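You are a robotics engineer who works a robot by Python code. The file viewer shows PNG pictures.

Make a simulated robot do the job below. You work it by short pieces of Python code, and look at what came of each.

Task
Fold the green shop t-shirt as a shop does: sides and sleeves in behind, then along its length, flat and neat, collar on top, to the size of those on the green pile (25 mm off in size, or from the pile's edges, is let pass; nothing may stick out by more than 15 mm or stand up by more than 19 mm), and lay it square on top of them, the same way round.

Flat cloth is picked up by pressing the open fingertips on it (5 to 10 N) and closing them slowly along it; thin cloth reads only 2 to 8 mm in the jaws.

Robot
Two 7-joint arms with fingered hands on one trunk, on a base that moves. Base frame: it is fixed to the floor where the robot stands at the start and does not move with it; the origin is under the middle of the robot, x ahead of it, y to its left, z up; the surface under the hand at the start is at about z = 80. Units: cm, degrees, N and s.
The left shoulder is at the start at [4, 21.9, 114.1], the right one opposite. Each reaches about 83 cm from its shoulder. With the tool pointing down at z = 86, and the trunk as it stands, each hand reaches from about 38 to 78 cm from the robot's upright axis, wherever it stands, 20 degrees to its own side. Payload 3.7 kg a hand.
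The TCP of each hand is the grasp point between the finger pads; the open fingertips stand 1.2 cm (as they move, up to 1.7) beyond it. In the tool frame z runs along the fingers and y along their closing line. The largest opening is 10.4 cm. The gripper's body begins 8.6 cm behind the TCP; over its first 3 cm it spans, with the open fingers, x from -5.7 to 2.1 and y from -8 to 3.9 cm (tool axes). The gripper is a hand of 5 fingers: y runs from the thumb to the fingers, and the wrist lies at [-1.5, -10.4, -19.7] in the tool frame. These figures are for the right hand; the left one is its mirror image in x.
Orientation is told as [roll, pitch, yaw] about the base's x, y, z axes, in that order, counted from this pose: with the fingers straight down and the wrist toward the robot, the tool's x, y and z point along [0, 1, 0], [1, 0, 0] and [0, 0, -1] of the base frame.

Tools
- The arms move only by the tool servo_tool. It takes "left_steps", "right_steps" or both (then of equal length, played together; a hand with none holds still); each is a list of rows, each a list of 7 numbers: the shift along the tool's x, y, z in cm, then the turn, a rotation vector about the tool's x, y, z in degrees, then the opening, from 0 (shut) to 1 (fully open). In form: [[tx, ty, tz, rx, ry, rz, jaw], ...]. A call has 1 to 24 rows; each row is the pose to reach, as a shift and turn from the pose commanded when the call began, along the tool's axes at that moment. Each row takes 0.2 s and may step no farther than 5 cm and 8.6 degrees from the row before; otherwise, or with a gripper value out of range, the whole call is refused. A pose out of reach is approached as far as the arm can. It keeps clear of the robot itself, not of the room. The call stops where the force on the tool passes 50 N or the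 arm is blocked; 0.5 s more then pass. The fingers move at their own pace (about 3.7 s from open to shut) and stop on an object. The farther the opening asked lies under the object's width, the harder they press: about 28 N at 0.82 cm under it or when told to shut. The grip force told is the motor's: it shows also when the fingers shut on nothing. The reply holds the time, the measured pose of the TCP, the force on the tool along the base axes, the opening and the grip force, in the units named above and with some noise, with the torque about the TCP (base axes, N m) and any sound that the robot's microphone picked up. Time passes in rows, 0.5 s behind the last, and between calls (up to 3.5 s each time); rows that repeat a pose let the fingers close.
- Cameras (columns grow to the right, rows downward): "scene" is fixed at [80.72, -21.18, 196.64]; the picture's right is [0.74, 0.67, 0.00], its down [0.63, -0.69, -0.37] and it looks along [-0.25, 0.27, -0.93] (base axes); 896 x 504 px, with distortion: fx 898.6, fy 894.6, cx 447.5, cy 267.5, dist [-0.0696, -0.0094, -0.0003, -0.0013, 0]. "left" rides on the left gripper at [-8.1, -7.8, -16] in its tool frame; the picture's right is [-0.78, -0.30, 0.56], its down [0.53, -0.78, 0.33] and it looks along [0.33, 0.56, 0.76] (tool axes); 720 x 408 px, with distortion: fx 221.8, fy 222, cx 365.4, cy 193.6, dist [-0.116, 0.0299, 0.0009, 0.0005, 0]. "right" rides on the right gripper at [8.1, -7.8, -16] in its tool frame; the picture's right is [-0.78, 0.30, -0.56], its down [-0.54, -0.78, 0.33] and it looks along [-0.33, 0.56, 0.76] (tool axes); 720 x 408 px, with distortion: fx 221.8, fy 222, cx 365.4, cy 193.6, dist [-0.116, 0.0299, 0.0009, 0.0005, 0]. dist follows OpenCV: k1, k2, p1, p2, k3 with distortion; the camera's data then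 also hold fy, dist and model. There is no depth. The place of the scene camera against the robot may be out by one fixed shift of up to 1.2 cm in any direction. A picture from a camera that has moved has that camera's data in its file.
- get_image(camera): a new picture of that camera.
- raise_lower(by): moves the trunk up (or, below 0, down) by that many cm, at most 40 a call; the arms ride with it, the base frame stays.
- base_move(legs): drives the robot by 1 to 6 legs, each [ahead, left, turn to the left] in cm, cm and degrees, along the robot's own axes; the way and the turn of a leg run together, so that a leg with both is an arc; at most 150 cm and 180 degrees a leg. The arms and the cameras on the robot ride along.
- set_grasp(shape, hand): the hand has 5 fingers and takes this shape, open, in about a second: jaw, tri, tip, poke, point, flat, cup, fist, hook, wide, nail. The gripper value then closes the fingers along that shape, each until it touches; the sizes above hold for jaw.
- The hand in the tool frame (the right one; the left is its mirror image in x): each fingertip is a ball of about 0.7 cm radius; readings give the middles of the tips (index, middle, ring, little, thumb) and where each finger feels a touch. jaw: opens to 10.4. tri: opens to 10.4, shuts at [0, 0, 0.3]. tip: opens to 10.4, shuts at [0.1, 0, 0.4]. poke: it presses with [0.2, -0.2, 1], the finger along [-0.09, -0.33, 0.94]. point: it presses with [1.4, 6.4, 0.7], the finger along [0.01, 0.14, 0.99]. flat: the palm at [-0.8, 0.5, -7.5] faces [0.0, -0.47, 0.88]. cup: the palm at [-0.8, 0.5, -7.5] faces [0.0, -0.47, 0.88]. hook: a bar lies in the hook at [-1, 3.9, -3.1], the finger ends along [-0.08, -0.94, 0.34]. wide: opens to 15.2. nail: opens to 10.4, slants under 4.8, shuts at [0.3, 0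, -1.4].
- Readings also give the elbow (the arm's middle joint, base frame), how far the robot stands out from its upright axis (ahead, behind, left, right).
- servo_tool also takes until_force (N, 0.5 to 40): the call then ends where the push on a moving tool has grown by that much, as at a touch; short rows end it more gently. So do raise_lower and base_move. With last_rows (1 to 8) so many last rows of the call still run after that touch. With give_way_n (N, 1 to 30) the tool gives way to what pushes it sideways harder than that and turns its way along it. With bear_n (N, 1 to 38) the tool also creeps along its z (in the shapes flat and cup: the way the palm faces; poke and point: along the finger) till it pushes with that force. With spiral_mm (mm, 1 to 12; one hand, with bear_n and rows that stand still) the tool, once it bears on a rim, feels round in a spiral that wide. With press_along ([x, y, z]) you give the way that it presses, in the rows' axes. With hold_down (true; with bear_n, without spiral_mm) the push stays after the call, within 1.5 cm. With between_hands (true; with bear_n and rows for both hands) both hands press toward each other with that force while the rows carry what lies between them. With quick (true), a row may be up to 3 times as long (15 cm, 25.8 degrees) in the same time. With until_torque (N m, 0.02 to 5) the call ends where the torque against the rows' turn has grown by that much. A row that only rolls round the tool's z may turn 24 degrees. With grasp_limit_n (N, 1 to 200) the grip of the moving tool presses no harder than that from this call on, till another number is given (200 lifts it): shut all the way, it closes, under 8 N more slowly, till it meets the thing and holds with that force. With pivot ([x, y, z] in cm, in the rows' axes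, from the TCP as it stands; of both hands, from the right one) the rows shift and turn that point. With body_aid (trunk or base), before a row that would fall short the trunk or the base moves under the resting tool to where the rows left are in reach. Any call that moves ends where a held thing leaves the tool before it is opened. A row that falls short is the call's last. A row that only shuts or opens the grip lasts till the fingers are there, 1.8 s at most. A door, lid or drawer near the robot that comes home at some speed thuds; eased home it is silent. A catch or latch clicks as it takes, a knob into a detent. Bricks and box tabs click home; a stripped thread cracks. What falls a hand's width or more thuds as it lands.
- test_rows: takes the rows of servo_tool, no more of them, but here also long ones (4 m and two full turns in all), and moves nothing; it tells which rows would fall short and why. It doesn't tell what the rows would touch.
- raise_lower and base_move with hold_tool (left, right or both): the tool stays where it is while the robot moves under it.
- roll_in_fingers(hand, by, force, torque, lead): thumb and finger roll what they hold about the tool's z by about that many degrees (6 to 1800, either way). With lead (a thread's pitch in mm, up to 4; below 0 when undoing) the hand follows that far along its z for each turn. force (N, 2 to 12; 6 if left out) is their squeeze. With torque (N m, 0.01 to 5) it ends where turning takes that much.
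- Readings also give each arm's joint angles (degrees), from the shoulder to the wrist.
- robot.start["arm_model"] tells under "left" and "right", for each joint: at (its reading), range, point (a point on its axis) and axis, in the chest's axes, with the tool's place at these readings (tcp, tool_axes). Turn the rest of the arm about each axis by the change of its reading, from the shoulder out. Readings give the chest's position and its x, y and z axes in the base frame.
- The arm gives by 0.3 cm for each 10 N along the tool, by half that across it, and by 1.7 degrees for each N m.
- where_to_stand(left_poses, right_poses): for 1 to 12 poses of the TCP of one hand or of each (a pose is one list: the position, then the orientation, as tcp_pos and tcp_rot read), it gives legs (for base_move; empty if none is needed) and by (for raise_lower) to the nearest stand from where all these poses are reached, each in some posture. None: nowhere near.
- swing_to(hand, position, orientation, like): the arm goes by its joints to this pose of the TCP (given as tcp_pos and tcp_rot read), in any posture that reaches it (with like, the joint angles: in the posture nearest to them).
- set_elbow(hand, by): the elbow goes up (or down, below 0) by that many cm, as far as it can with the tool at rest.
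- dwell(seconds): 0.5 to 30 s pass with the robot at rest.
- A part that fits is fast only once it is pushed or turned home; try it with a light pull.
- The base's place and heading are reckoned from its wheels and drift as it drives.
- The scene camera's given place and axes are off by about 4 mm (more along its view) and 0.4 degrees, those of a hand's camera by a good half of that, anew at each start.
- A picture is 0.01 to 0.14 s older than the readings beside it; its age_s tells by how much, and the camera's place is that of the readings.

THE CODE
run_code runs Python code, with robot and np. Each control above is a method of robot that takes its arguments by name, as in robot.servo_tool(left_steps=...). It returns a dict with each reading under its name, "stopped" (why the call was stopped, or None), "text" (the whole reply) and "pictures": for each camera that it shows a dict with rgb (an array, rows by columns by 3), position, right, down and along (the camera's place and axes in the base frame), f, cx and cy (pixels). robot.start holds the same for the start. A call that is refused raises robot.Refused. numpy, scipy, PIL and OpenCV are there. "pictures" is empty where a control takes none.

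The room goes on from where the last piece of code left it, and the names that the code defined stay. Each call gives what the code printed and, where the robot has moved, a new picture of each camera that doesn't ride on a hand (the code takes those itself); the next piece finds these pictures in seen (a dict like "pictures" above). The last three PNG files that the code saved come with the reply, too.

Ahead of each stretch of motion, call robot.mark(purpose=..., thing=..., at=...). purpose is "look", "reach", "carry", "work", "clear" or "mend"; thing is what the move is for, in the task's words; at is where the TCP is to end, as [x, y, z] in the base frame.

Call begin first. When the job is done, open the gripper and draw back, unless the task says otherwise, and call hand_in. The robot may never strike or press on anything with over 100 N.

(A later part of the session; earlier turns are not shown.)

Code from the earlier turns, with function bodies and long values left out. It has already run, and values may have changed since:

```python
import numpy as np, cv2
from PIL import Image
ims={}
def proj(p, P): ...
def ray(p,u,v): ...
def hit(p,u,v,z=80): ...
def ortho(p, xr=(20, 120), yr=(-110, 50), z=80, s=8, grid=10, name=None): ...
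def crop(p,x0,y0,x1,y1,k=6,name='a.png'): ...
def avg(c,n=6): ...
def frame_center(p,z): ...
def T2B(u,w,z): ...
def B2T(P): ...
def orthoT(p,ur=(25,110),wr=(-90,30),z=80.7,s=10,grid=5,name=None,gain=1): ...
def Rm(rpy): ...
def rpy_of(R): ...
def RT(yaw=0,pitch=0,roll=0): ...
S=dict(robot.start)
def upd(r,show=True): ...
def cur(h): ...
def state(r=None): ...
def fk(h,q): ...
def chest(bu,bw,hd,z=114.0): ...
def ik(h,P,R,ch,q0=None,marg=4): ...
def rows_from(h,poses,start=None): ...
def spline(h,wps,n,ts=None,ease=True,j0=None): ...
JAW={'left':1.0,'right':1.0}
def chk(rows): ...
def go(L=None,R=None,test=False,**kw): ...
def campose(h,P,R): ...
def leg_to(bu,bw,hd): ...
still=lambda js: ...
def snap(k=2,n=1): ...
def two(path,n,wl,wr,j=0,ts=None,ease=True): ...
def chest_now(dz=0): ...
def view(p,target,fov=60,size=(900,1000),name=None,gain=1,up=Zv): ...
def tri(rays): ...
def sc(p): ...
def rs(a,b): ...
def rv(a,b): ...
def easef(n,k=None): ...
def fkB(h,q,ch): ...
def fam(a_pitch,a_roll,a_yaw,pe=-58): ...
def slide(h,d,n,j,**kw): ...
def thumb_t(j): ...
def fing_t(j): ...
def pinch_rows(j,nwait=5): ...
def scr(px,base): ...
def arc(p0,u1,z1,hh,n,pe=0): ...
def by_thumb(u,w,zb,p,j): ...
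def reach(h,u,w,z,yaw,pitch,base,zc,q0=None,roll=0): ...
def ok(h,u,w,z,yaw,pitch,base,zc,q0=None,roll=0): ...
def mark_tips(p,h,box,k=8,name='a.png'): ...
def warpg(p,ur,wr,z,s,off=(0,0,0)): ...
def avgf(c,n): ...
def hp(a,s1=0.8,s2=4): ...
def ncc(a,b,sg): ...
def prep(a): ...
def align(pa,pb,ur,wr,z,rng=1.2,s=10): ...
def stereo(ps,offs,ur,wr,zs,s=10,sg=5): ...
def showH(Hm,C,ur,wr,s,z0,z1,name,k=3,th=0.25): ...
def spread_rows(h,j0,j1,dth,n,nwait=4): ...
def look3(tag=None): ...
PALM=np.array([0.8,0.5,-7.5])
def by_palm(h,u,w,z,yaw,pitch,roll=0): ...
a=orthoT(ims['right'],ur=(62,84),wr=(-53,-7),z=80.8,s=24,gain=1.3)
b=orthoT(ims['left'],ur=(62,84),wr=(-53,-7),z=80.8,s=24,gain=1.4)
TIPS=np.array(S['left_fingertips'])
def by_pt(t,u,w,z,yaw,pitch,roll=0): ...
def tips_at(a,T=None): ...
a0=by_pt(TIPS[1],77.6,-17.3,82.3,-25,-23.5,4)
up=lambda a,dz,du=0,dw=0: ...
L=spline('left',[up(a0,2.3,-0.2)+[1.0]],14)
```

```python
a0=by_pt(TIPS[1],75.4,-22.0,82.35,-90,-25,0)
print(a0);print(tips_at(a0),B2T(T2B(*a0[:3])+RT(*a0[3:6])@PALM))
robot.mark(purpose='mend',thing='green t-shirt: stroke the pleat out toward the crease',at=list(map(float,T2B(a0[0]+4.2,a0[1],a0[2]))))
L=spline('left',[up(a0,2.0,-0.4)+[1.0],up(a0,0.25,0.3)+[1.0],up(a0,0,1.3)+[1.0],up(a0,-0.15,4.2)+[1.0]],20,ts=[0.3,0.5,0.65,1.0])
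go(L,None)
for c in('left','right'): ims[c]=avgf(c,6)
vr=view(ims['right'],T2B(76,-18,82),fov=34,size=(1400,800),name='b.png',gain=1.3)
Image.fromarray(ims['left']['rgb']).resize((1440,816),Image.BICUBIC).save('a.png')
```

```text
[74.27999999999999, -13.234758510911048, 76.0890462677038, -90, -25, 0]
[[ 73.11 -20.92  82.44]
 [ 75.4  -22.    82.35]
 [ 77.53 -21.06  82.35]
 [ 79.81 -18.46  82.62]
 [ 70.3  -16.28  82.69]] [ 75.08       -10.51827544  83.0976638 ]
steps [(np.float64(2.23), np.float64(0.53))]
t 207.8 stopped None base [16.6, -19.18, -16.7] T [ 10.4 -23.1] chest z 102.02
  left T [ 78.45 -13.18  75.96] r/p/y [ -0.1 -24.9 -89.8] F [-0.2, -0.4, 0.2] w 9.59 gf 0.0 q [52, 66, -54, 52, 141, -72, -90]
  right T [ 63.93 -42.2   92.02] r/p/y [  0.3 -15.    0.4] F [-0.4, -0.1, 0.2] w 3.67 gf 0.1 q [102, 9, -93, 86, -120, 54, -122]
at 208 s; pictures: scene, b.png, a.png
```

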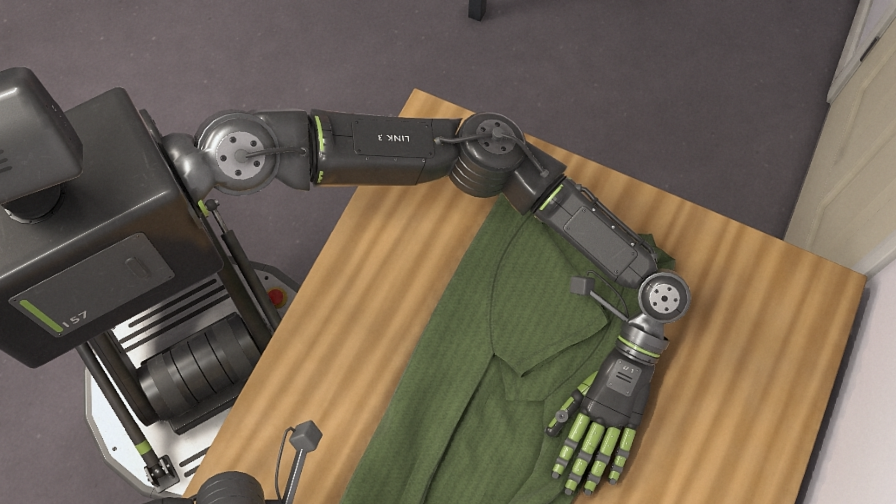

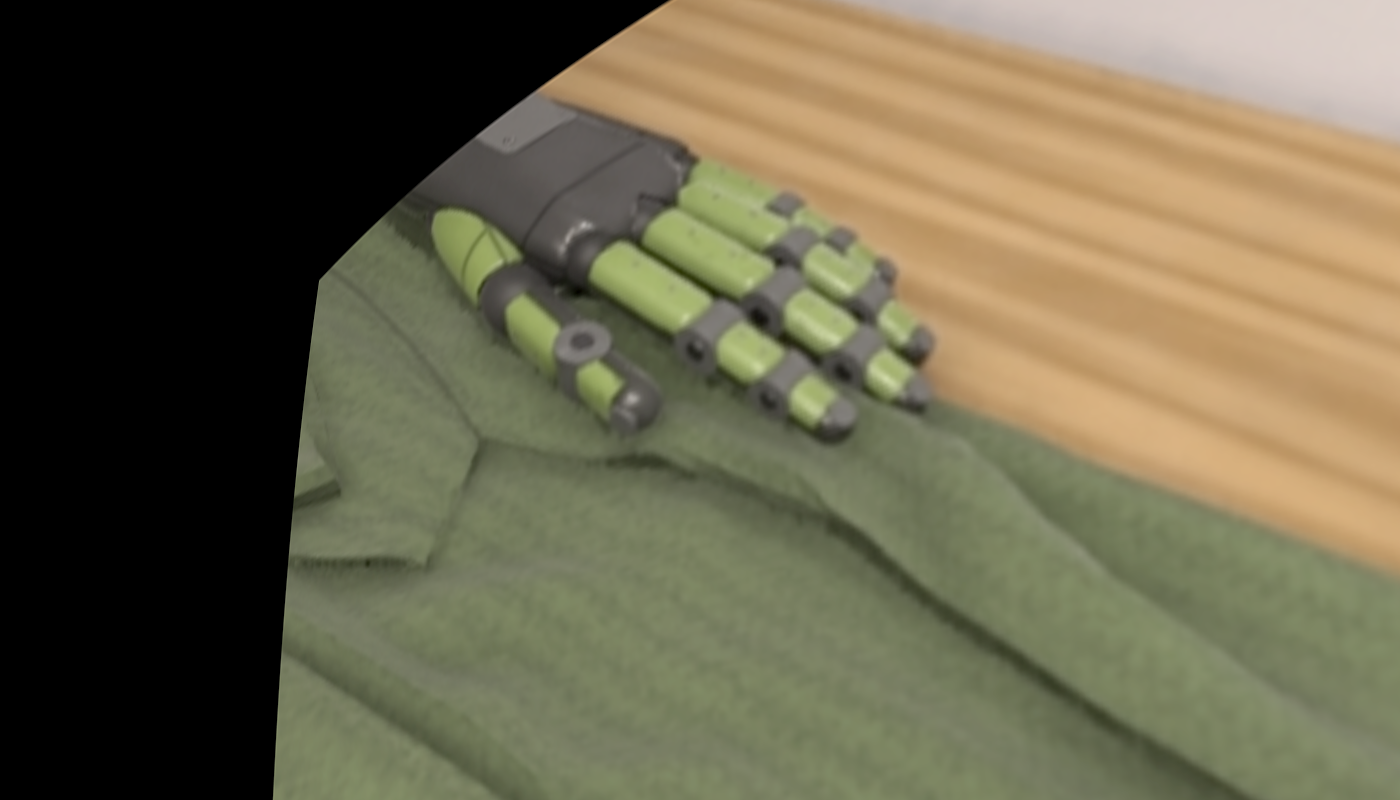

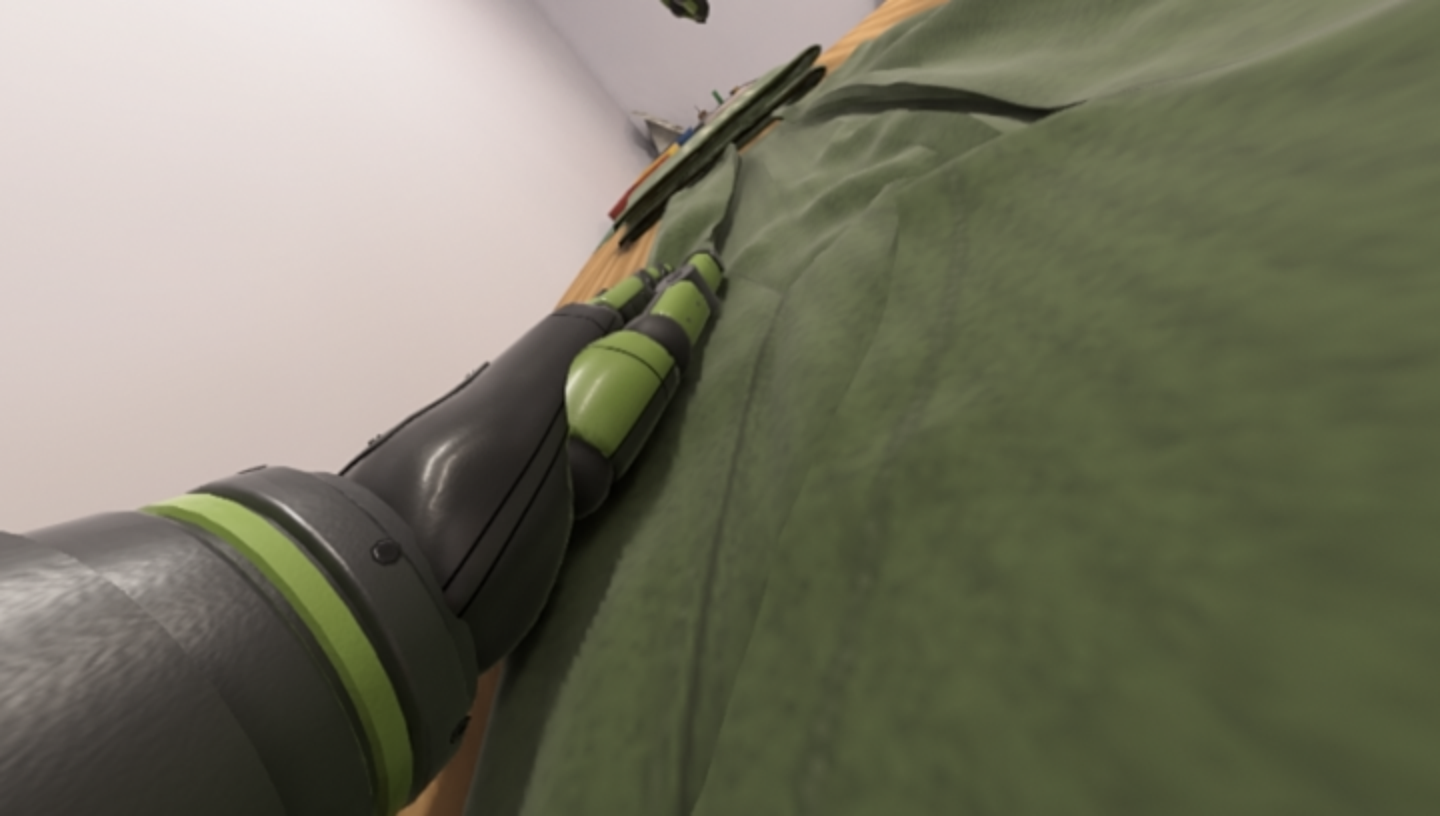

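```python
L=spline('left',[up(a0,-0.3,6.0)+[1.0],up(a0,-0.3,8.4)+[1.0],up(a0,1.5,9.3)+[1.0],up(a0,8,7,-2)+[1.0]],20,ts=[0.22,0.5,0.68,1.0])
go(L,None)
for c in('left','right','scene'): ims[c]=avgf(c,10)
ims['scene']=sc(ims['scene'])
a=orthoT(ims['right'],ur=(60,86),wr=(-53,-3),z=80.8,s=24,gain=1.3,name='a.png')
vl=view(ims['left'],T2B(75,-20,82),fov=65,size=(1400,900),name='b.png',gain=1.3)
orthoT(ims['scene'],ur=(50,86),wr=(-32,20),z=81,s=24,name='c.png',gain=1.5);
```

```text
steps [(np.float64(1.49), np.float64(0.06))]
t 210.1 stopped stopped in row 1 (left hand): the arm was blocked; the commanded pose is now the measured one base [16.61, -19.18, -16.7] T [ 10.4 -23.1] chest z 102.08
  left T [ 78.57 -12.92  76.03] r/p/y [  0.  -25.  -89.8] F [-0.2, -0.4, 0.3] w 0.0 gf 0.0 q [37, 50, 0, 52, 100, -90, -80]
  right T [ 63.94 -42.2   91.98] r/p/y [  0.3 -15.    0.4] F [-0.2, -0.3, 0.2] w 3.67 gf 0.1 q [102, 9, -93, 86, -120, 54, -122]
at 210 s; pictures: scene, a.png, b.png, c.png
```

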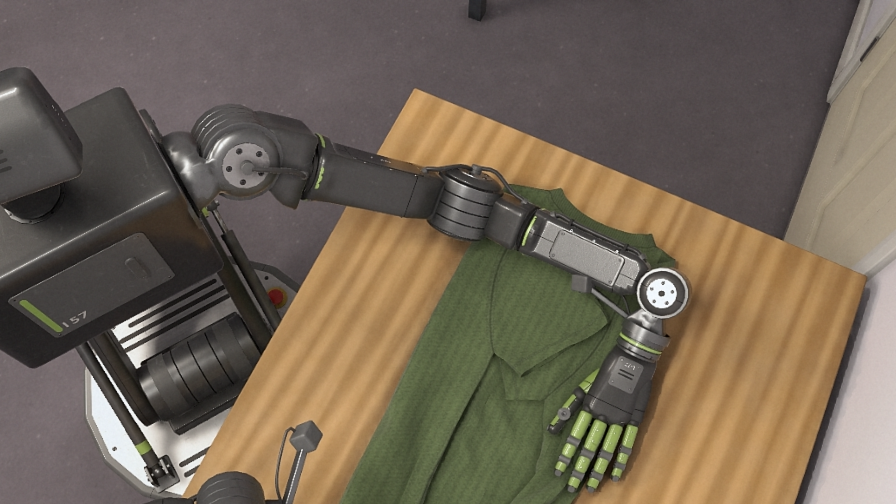

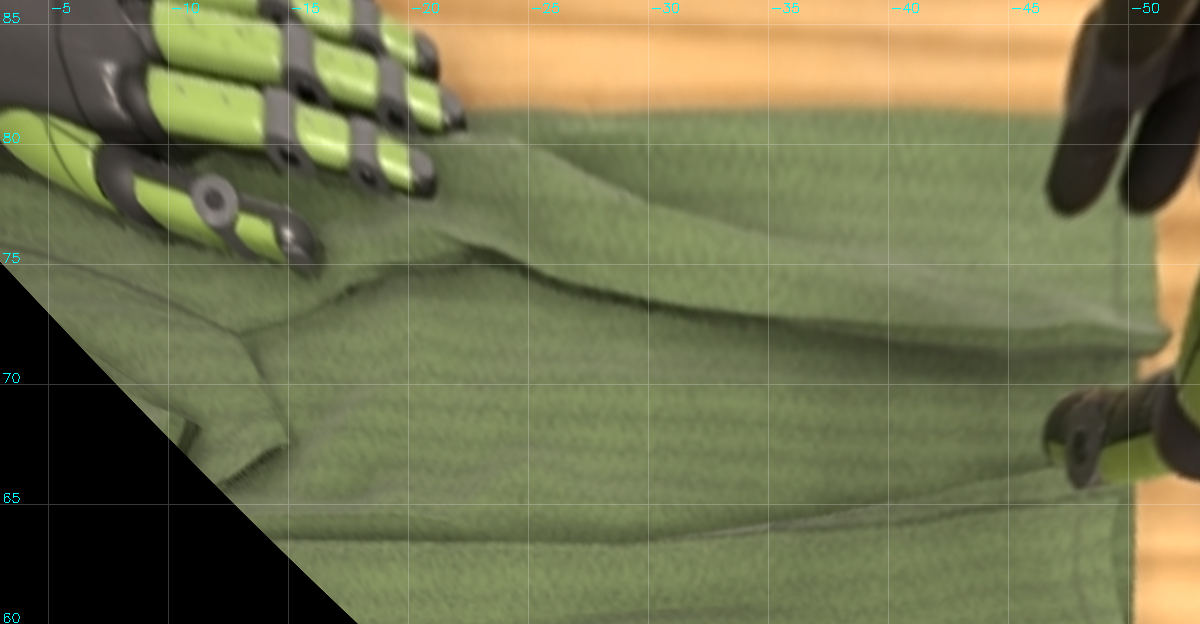

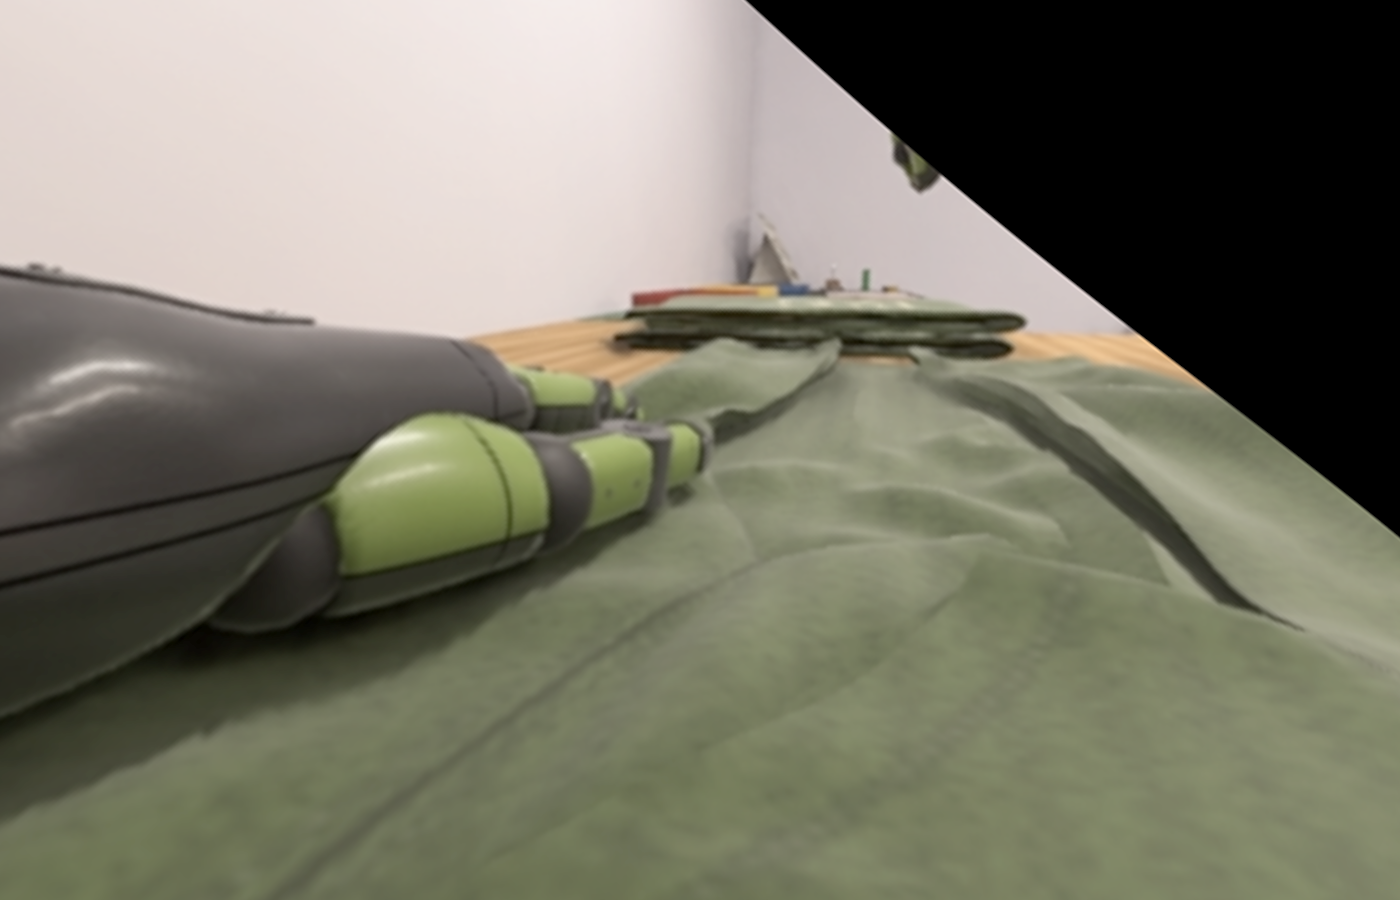

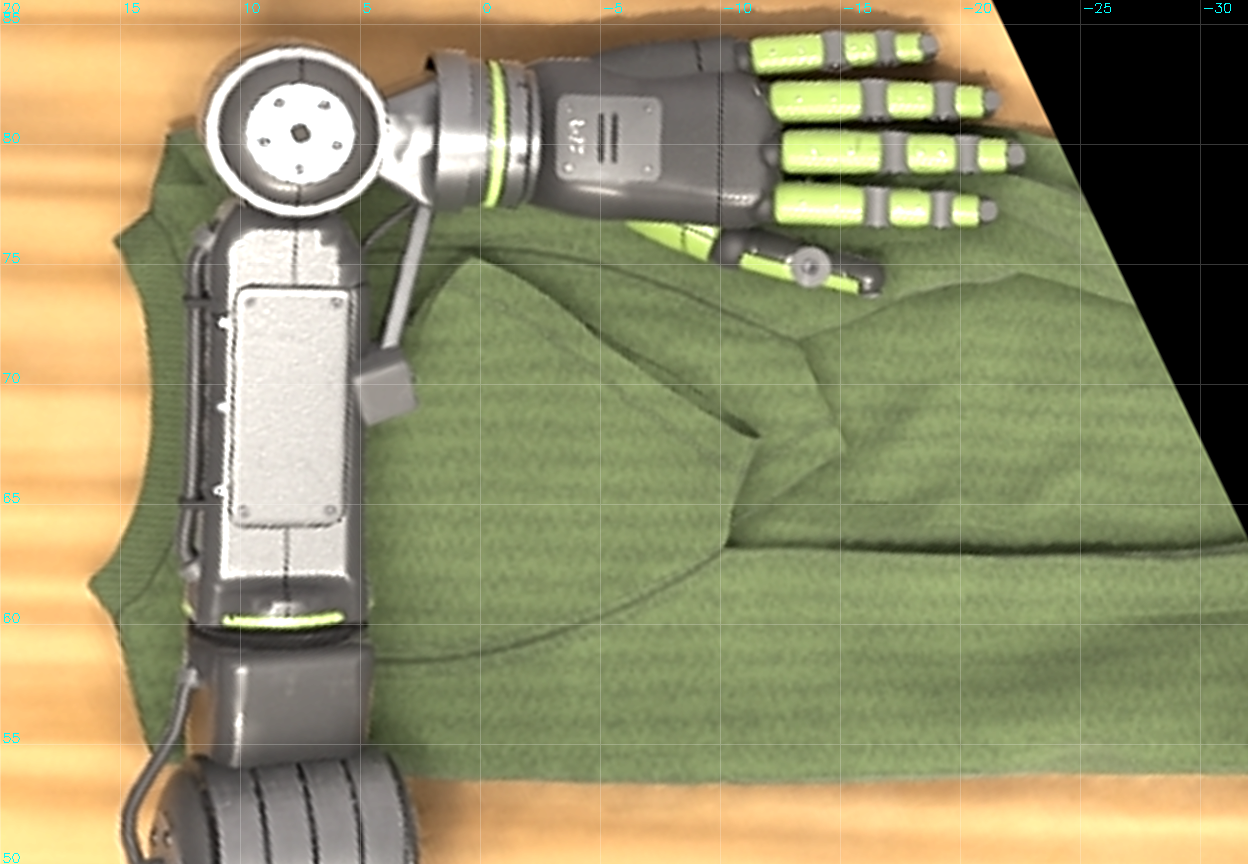

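```python
print(S['text'])
print(B2T(S['left_elbow']))
```

```text
t: 210.1
left_tcp_pos: [78.99, 10.07, 76.03]
left_tcp_rot: [0.0, -25.0, -73.2]
left_force: [-0.2, -0.4, 0.3]
left_torque: [0.0, -0.01, -0.02]
left_grip_width: 0.0
left_grip_force: 0.0
left_shape: flat
left_fingertips: [[-1.17, 9.62, -2.4], [1.12, 10.59, -1.97], [3.25, 9.74, -2.37], [5.53, 7.49, -3.71], [-3.98, 5.55, -4.7]]
left_joint angles: [36.6, 50.1, -0.2, 51.8, 100.3, -89.6, -80.4]
left_elbow: [46.7, 20.21, 87.0]
right_tcp_pos: [73.33, -22.17, 91.98]
right_tcp_rot: [0.3, -15.0, 17.0]
right_force: [-0.2, -0.3, 0.2]
right_torque: [0.02, -0.01, 0.01]
right_grip_width: 3.67
right_grip_force: 0.1
right_shape: jaw
right_fingertips: [[0.57, 2.57, 0.42], [-1.14, 2.51, 0.43], [-2.69, 2.51, -0.04], [-4.32, 2.68, -1.17], [-0.06, -2.5, 0.32]]
right_joint angles: [101.6, 8.9, -93.1, 86.5, -120.2, 54.5, -122.2]
right_elbow: [43.01, -52.89, 108.4]
left joints allow a turn about the tool's z of: [30.0, -240.0]
the left forearm leant on something, up to 19 N
trunk travel left (down, up): [-25.9, 21.3]
robot x, y, heading: [16.61, -19.18, -16.7]
stands out: [61.0, 42.0, 67.0, 30.0]
chest position: [16.73, -18.88, 102.08]
chest axes: [[0.9581, -0.2864, -0.0019], [0.2864, 0.9581, -0.0023], [0.0025, 0.0016, 1.0]]
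stops so far: 1
stopped in row 1 (left hand): the arm was blocked; the commanded pose is now the measured one
[50.52742613  6.02605247 87.        ]
at 210 s; pictures: none, as the robot has not moved
```

```python
robot.mark(purpose='mend',thing='left elbow: lift it off the table',at=list(map(float,cur('left')[0])))
r=robot.set_elbow(hand='left',by=9);upd(r)
print(B2T(S['left_elbow']),[l for l in r['text'].split('\n') if 'leant' in l or 'stop' in l or 'elbow' in l])
P,Rr=cur('left');print(tips_at([*B2T(P),-89.8,-25,0]))
a1=by_pt(TIPS[1],82.0,-21.6,82.15,-83,-25,0)
a2=by_pt(TIPS[1],84.0,-21.2,82.1,-77,-25,0)
a3=by_pt(TIPS[1],84.6,-21.4,84.0,-75,-24,0)
a4=by_pt(TIPS[1],82.5,-24,91.5,-80,-22,0)
for a in(a1,a2,a3,a4):
    q,e,el,d=reach('left',*a[:5],(10.4,-23.1,-33.3),102,q0=S['left_joint angles']);print(q.round(),round(e,2),el.round(1),round(d,1))
print(tips_at(a2))
L=spline('left',[a+[1.0] for a in(a1,a2,a3,a4)],18,ts=[0.25,0.5,0.66,1.0])
go(L,None,test=True)
```

```text
t 211.9 stopped None base [16.61, -19.18, -16.7] T [ 10.4 -23.1] chest z 102.1
  left T [ 78.56 -12.83  75.99] r/p/y [  0.1 -24.7 -89.3] F [-0.1, -0.4, 0.1] w 0.0 gf 0.0 q [55, 68, -61, 53, 145, -71, -92]
  right T [ 63.93 -42.2   91.98] r/p/y [  0.3 -15.    0.4] F [-0.3, -0.1, 0.1] w 3.67 gf 0.2 q [102, 9, -93, 87, -120, 54, -122]
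[51.26641824 10.71015224 95.18      ] ['left_elbow: [46.07, 24.91, 95.18]', 'right_elbow: [43.01, -52.89, 108.4]', 'stops so far: 1']
[[ 77.42 -20.52  82.34]
 [ 79.71 -21.59  82.25]
 [ 81.84 -20.64  82.25]
 [ 84.11 -18.03  82.52]
 [ 74.59 -15.89  82.6 ]]
[ 53.  69. -60.  55. 147. -64. -89.] 0.0 [51.1 11.2 95.2] 55.9
[ 52.  71. -60.  59. 148. -57. -86.] 0.0 [50.6 12.  95.5] 55.1
[ 55.  73. -61.  62. 144. -54. -80.] 0.0 [50.4 12.6 96.5] 54.3
[ 66.  74. -61.  67. 134. -63. -67.] 0.0 [51.  12.4 98.7] 53.1
[[ 81.53 -20.66  82.19]
 [ 84.   -21.2   82.1 ]
 [ 85.86 -19.81  82.1 ]
 [ 87.5  -16.75  82.37]
 [ 77.74 -16.77  82.44]]
steps [(np.float64(1.74), np.float64(1.77))]
every row is in reach
left fingertips at the last pose, as now bent (base frame): [[83.3, 0.5, 91.7], [85.8, 0.5, 91.6], [87.3, 2.4, 91.7], [88.2, 5.5, 92.1], [78.7, 3.3, 92.2]]
at 212 s; pictures: scene
```

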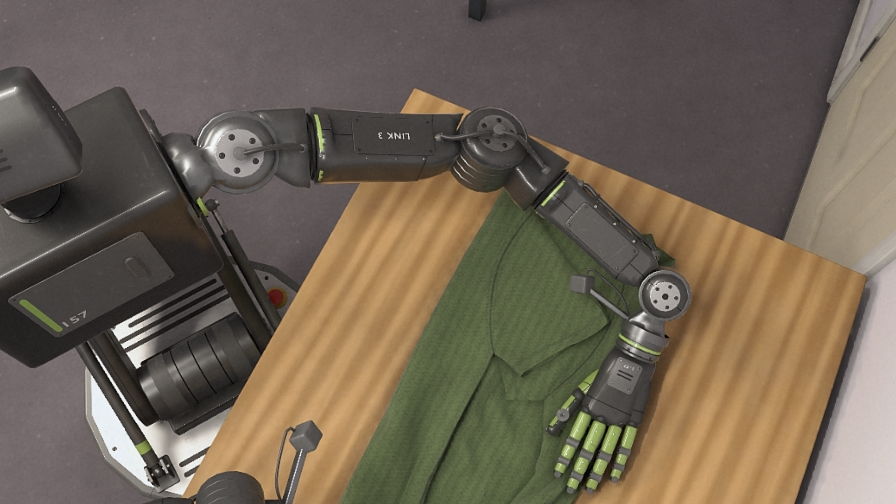

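```python
a1=by_pt(TIPS[1],80.6,-21.6,82.5,-87,-25,0)
a2=by_pt(TIPS[1],81.3,-21.8,84.5,-85,-24.5,0)
a4=by_pt(TIPS[1],81,-27,93,-82,-18,0)
L=spline('left',[a+[1.0] for a in(a1,a2,a4)],12,ts=[0.15,0.35,1.0])
robot.mark(purpose='mend',thing='green t-shirt: far side flap',at=list(map(float,L[-1][0])))
go(L,None);print(B2T(S['left_elbow']))
for c in('left','right','scene'): ims[c]=avgf(c,14)
ims['scene']=sc(ims['scene'])
a=orthoT(ims['right'],ur=(60,86),wr=(-53,-3),z=80.8,s=24,gain=1.3,name='a.png')
vl=view(ims['left'],T2B(73,-24,82),fov=62,size=(1400,900),name='b.png',gain=1.3)
orthoT(ims['scene'],ur=(50,86),wr=(-32,20),z=81,s=24,name='c.png',gain=1.5);
```

```text
steps [(np.float64(2.01), np.float64(1.41))]
t 214.7 stopped None base [16.6, -19.18, -16.7] T [ 10.4 -23.1] chest z 102.19
  left T [ 78.46 -17.85  87.9 ] r/p/y [  0.3 -18.3 -82.7] F [0.2, -0.1, -0.2] w 0.0 gf 0.0 q [73, 71, -63, 71, 126, -65, -59]
  right T [ 63.94 -42.2   92.01] r/p/y [  0.3 -15.    0.4] F [-0.3, 0.0, 0.3] w 3.67 gf 0.0 q [102, 9, -93, 87, -120, 54, -122]
[51.60425387 11.42336125 99.59      ]
at 215 s; pictures: scene, a.png, b.png, c.png
```

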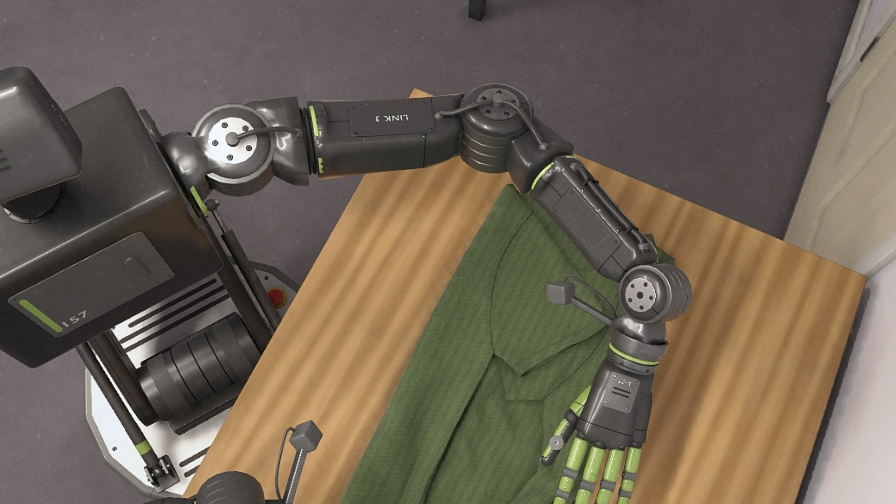

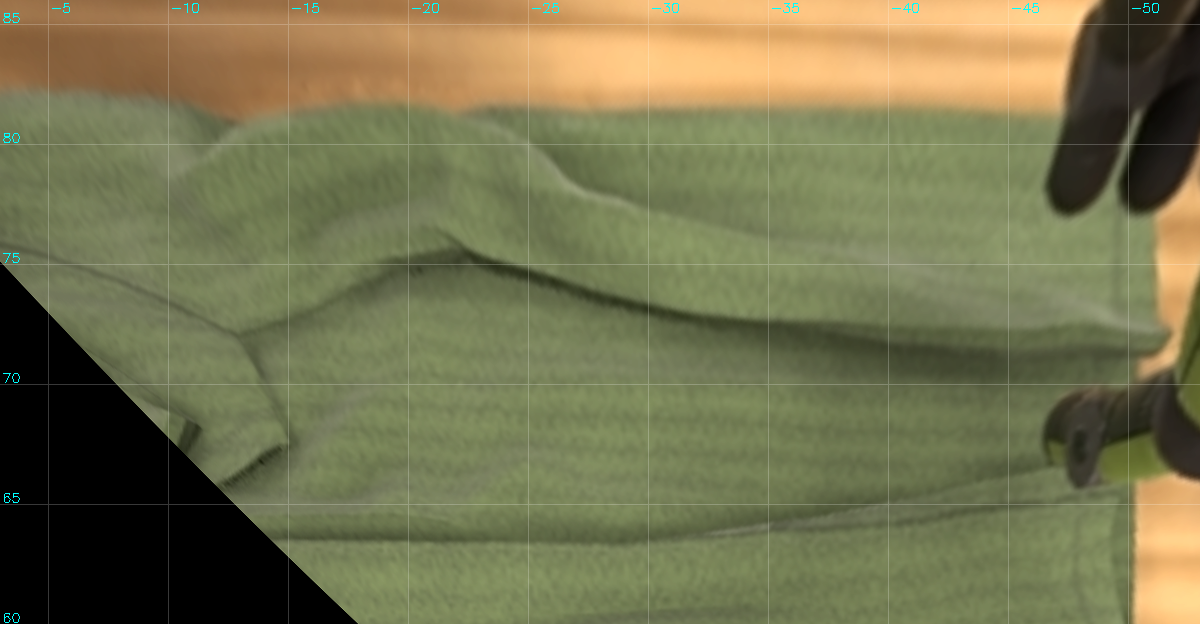

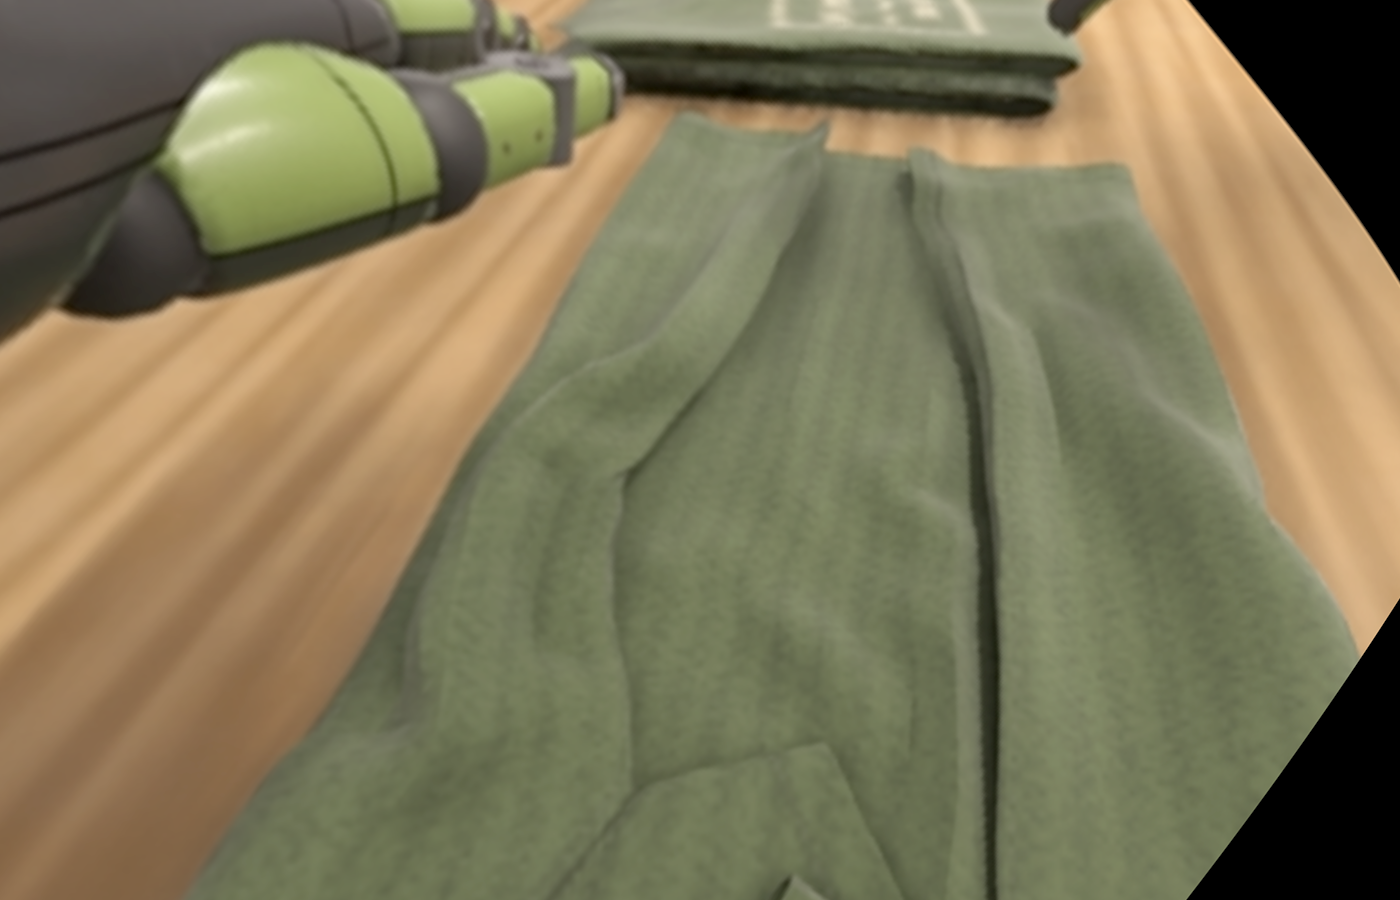

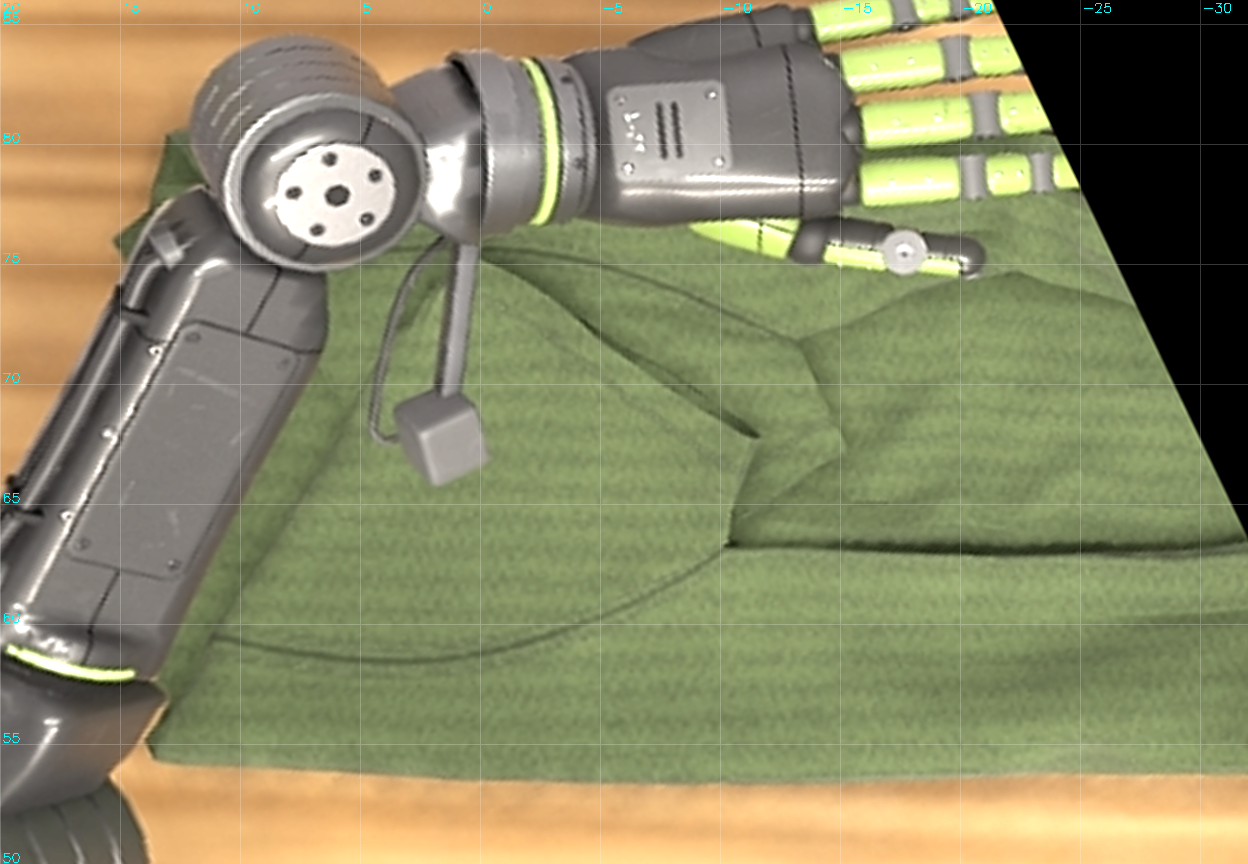

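```python
B=(10.4,-23.1,-33.3)
def info(h,u,w,z,yaw,pitch,base=None,zc=102,roll=0):
    q,e,el,d=reach(h,u,w,z,yaw,pitch,base or B,zc,q0=S[h+'_joint angles'],roll=roll)
    return '%s e%.2f el%s d%.1f'%(q.round().astype(int).tolist(),e,el.round().astype(int).tolist(),d)
def campos(h,u,w,z,yaw,pitch,roll=0):
    return B2T(T2B(u,w,z)+RT(yaw,pitch,roll)@np.array([-8.1 if h=='left' else 8.1,-7.8,-16]))
for bw in(-23.1,-27):
  b=(10.4,bw,-33.3)
  for yl,yr in((-102,-78),(-96,-72),(-92,-68)):
    print(bw,yl,yr,'cam',(campos('left',76.2,-47.2,82,yl,0)-campos('right',59.2,-47.1,82,yr,0)).round(1))
    print('  L',info('left',76.2,-47.2,81.6,yl,0,b),'|',info('left',76.2,-42,95,yl,0,b))
    print('  R',info('right',59.2,-47.1,82,yr,0,b),'|',info('right',59.2,-42,95,yr,5,b),'|',info('right',59.2,-37,84,yr,10,b))
```

```text
-23.1 -102 -78 cam [ 4.4 -0.1  0. ]
  L [88, 8, -78, 8, 113, -77, -73] e0.37 el[54, -23, 102] d61.1 | [100, 19, -77, 22, 112, -88, -62] e0.01 el[56, -17, 108] d60.6
  R [96, -10, -100, 64, -113, 100, -63] e0.00 el[32, -54, 105] d53.9 | [109, -17, -91, 53, -101, 108, -71] e0.00 el[32, -50, 112] d56.5 | [95, -19, -90, 57, -109, 104, -62] e0.38 el[33, -50, 105] d55.4
-23.1 -96 -72 cam [ 4.5 -1.4  0. ]
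  L [87, 14, -79, 23, 111, -71, -60] e0.01 el[55, -19, 101] d60.6 | [99, 24, -78, 33, 111, -82, -51] e0.00 el[57, -14, 107] d59.6
  R [96, -8, -100, 68, -114, 97, -67] e0.00 el[31, -55, 105] d52.9 | [110, -15, -91, 57, -101, 105, -75] e0.00 el[31, -51, 112] d55.6 | [98, -19, -95, 58, -104, 99, -66] e0.00 el[33, -50, 106] d55.2
-23.1 -92 -68 cam [ 4.6 -2.3  0. ]
  L [87, 18, -80, 31, 109, -67, -52] e0.00 el[56, -17, 101] d59.9 | [99, 26, -78, 39, 109, -79, -45] e0.00 el[57, -13, 107] d58.9
  R [97, -7, -100, 70, -114, 96, -69] e0.00 el[31, -56, 105] d52.2 | [110, -13, -92, 59, -101, 103, -77] e0.00 el[31, -52, 112] d55.0 | [98, -18, -95, 60, -104, 97, -69] e0.00 el[33, -50, 106] d54.8
-27 -102 -78 cam [ 4.4 -0.1  0. ]
  L [86, 22, -78, 31, 112, -75, -64] e0.00 el[57, -19, 100] d59.9 | [98, 29, -77, 37, 112, -87, -57] e0.00 el[57, -15, 107] d59.1
  R [96, -15, -99, 61, -112, 102, -61] e0.00 el[33, -55, 105] d54.6 | [110, -19, -90, 55, -100, 108, -67] e0.95 el[32, -53, 112] d56.0 | [95, -19, -90, 63, -107, 102, -56] e2.12 el[33, -53, 105] d54.2
-27 -96 -72 cam [ 4.5 -1.4  0. ]
  L [85, 26, -79, 39, 110, -69, -54] e0.00 el[57, -17, 100] d58.8 | [98, 32, -77, 44, 110, -83, -49] e0.00 el[57, -13, 106] d58.1
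  R [96, -13, -100, 66, -113, 99, -64] e0.00 el[32, -57, 105] d53.5 | [110, -19, -90, 55, -101, 106, -72] e0.35 el[32, -53, 112] d55.9 | [95, -19, -90, 63, -109, 101, -62] e1.65 el[33, -53, 105] d54.1
-27 -92 -68 cam [ 4.6 -2.3  0. ]
  L [85, 28, -79, 44, 108, -66, -48] e0.00 el[57, -16, 100] d58.1 | [98, 34, -77, 48, 109, -80, -43] e0.00 el[58, -12, 106] d57.4
  R [97, -12, -100, 68, -113, 97, -66] e0.00 el[32, -57, 105] d52.8 | [110, -19, -90, 56, -101, 105, -75] e0.00 el[32, -53, 112] d55.8 | [95, -19, -90, 63, -109, 100, -65] e1.33 el[33, -53, 105] d54.0
at 215 s; pictures: none, as the robot has not moved
```

```python
robot.mark(purpose='reach',thing='green t-shirt: hem',at=list(map(float,T2B(75.9,-47.0,82))))
r=robot.set_grasp(shape='jaw',hand='left');upd(r,False);JAW['left']=1.0
L=spline('left',[[77,-34,88.5,-89,-8,0,0.62],[75.9,-46.8,85,-94,0,0,0.33]],16)
R=spline('right',[[60.5,-46,89,-38,-7,2,0.33],[59.2,-46.8,85,-73,0,4,0.33]],16)
print(min(np.linalg.norm((a[0]+a[1]@np.array([-8.1,-7.8,-16]))-(b[0]+b[1]@np.array([8.1,-7.8,-16]))) for a,b in zip(L,R)))
t=robot.test_rows(left_steps=rows_from('left',L),right_steps=rows_from('right',R))['text'];print(t)
if t.startswith('every row'):
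    go(L,R);print(B2T(S['left_elbow']),B2T(S['right_elbow']))
    for c in('left','right'): ims[c]=avgf(c,6)
    a=orthoT(ims['left'],ur=(50,86),wr=(-58,-34),z=80.8,s=26,gain=1.3)
    b=orthoT(ims['right'],ur=(50,86),wr=(-58,-34),z=81.1,s=26,gain=1.3)
    Image.fromarray(np.hstack([a,b])).save('a.png')
    snap(2,2)
```

```text
4.948604349535913
every row is in reach
left fingertips at the last pose, as now bent (base frame): [[86.9, -28.9, 84.7], [88.7, -28.8, 84.6], [90.3, -28.5, 85.1], [91.8, -27.8, 87.0], [84.2, -17.8, 84.7]]
right fingertips at the last pose, as now bent (base frame): [[72.0, -29.7, 84.6], [70.6, -30.7, 84.5], [69.2, -31.6, 84.8], [67.9, -32.7, 85.9], [68.7, -25.9, 84.7]]
steps [(np.float64(2.32), np.float64(1.72)), (np.float64(1.0), np.float64(5.76))]
t 220.2 stopped None base [16.6, -19.18, -16.7] T [ 10.4 -23.1] chest z 102.14
  left T [ 76.04 -46.75  84.94] r/p/y [ -0.1   0.  -93.8] F [-0.1, -0.3, -0.1] w 3.38 gf 0.1 q [89, 17, -77, 29, 107, -72, -53]
  right T [ 59.15 -46.85  84.98] r/p/y [  3.9  -0.1 -72.9] F [-0.2, -0.1, 0.2] w 3.67 gf 0.0 q [96, -5, -93, 72, -119, 102, -65]
[ 55.70219248 -17.53425086 102.39      ] [ 30.55104568 -56.50297698 105.2       ]
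at 220 s; pictures: scene, a.png, left.png, right.png
```

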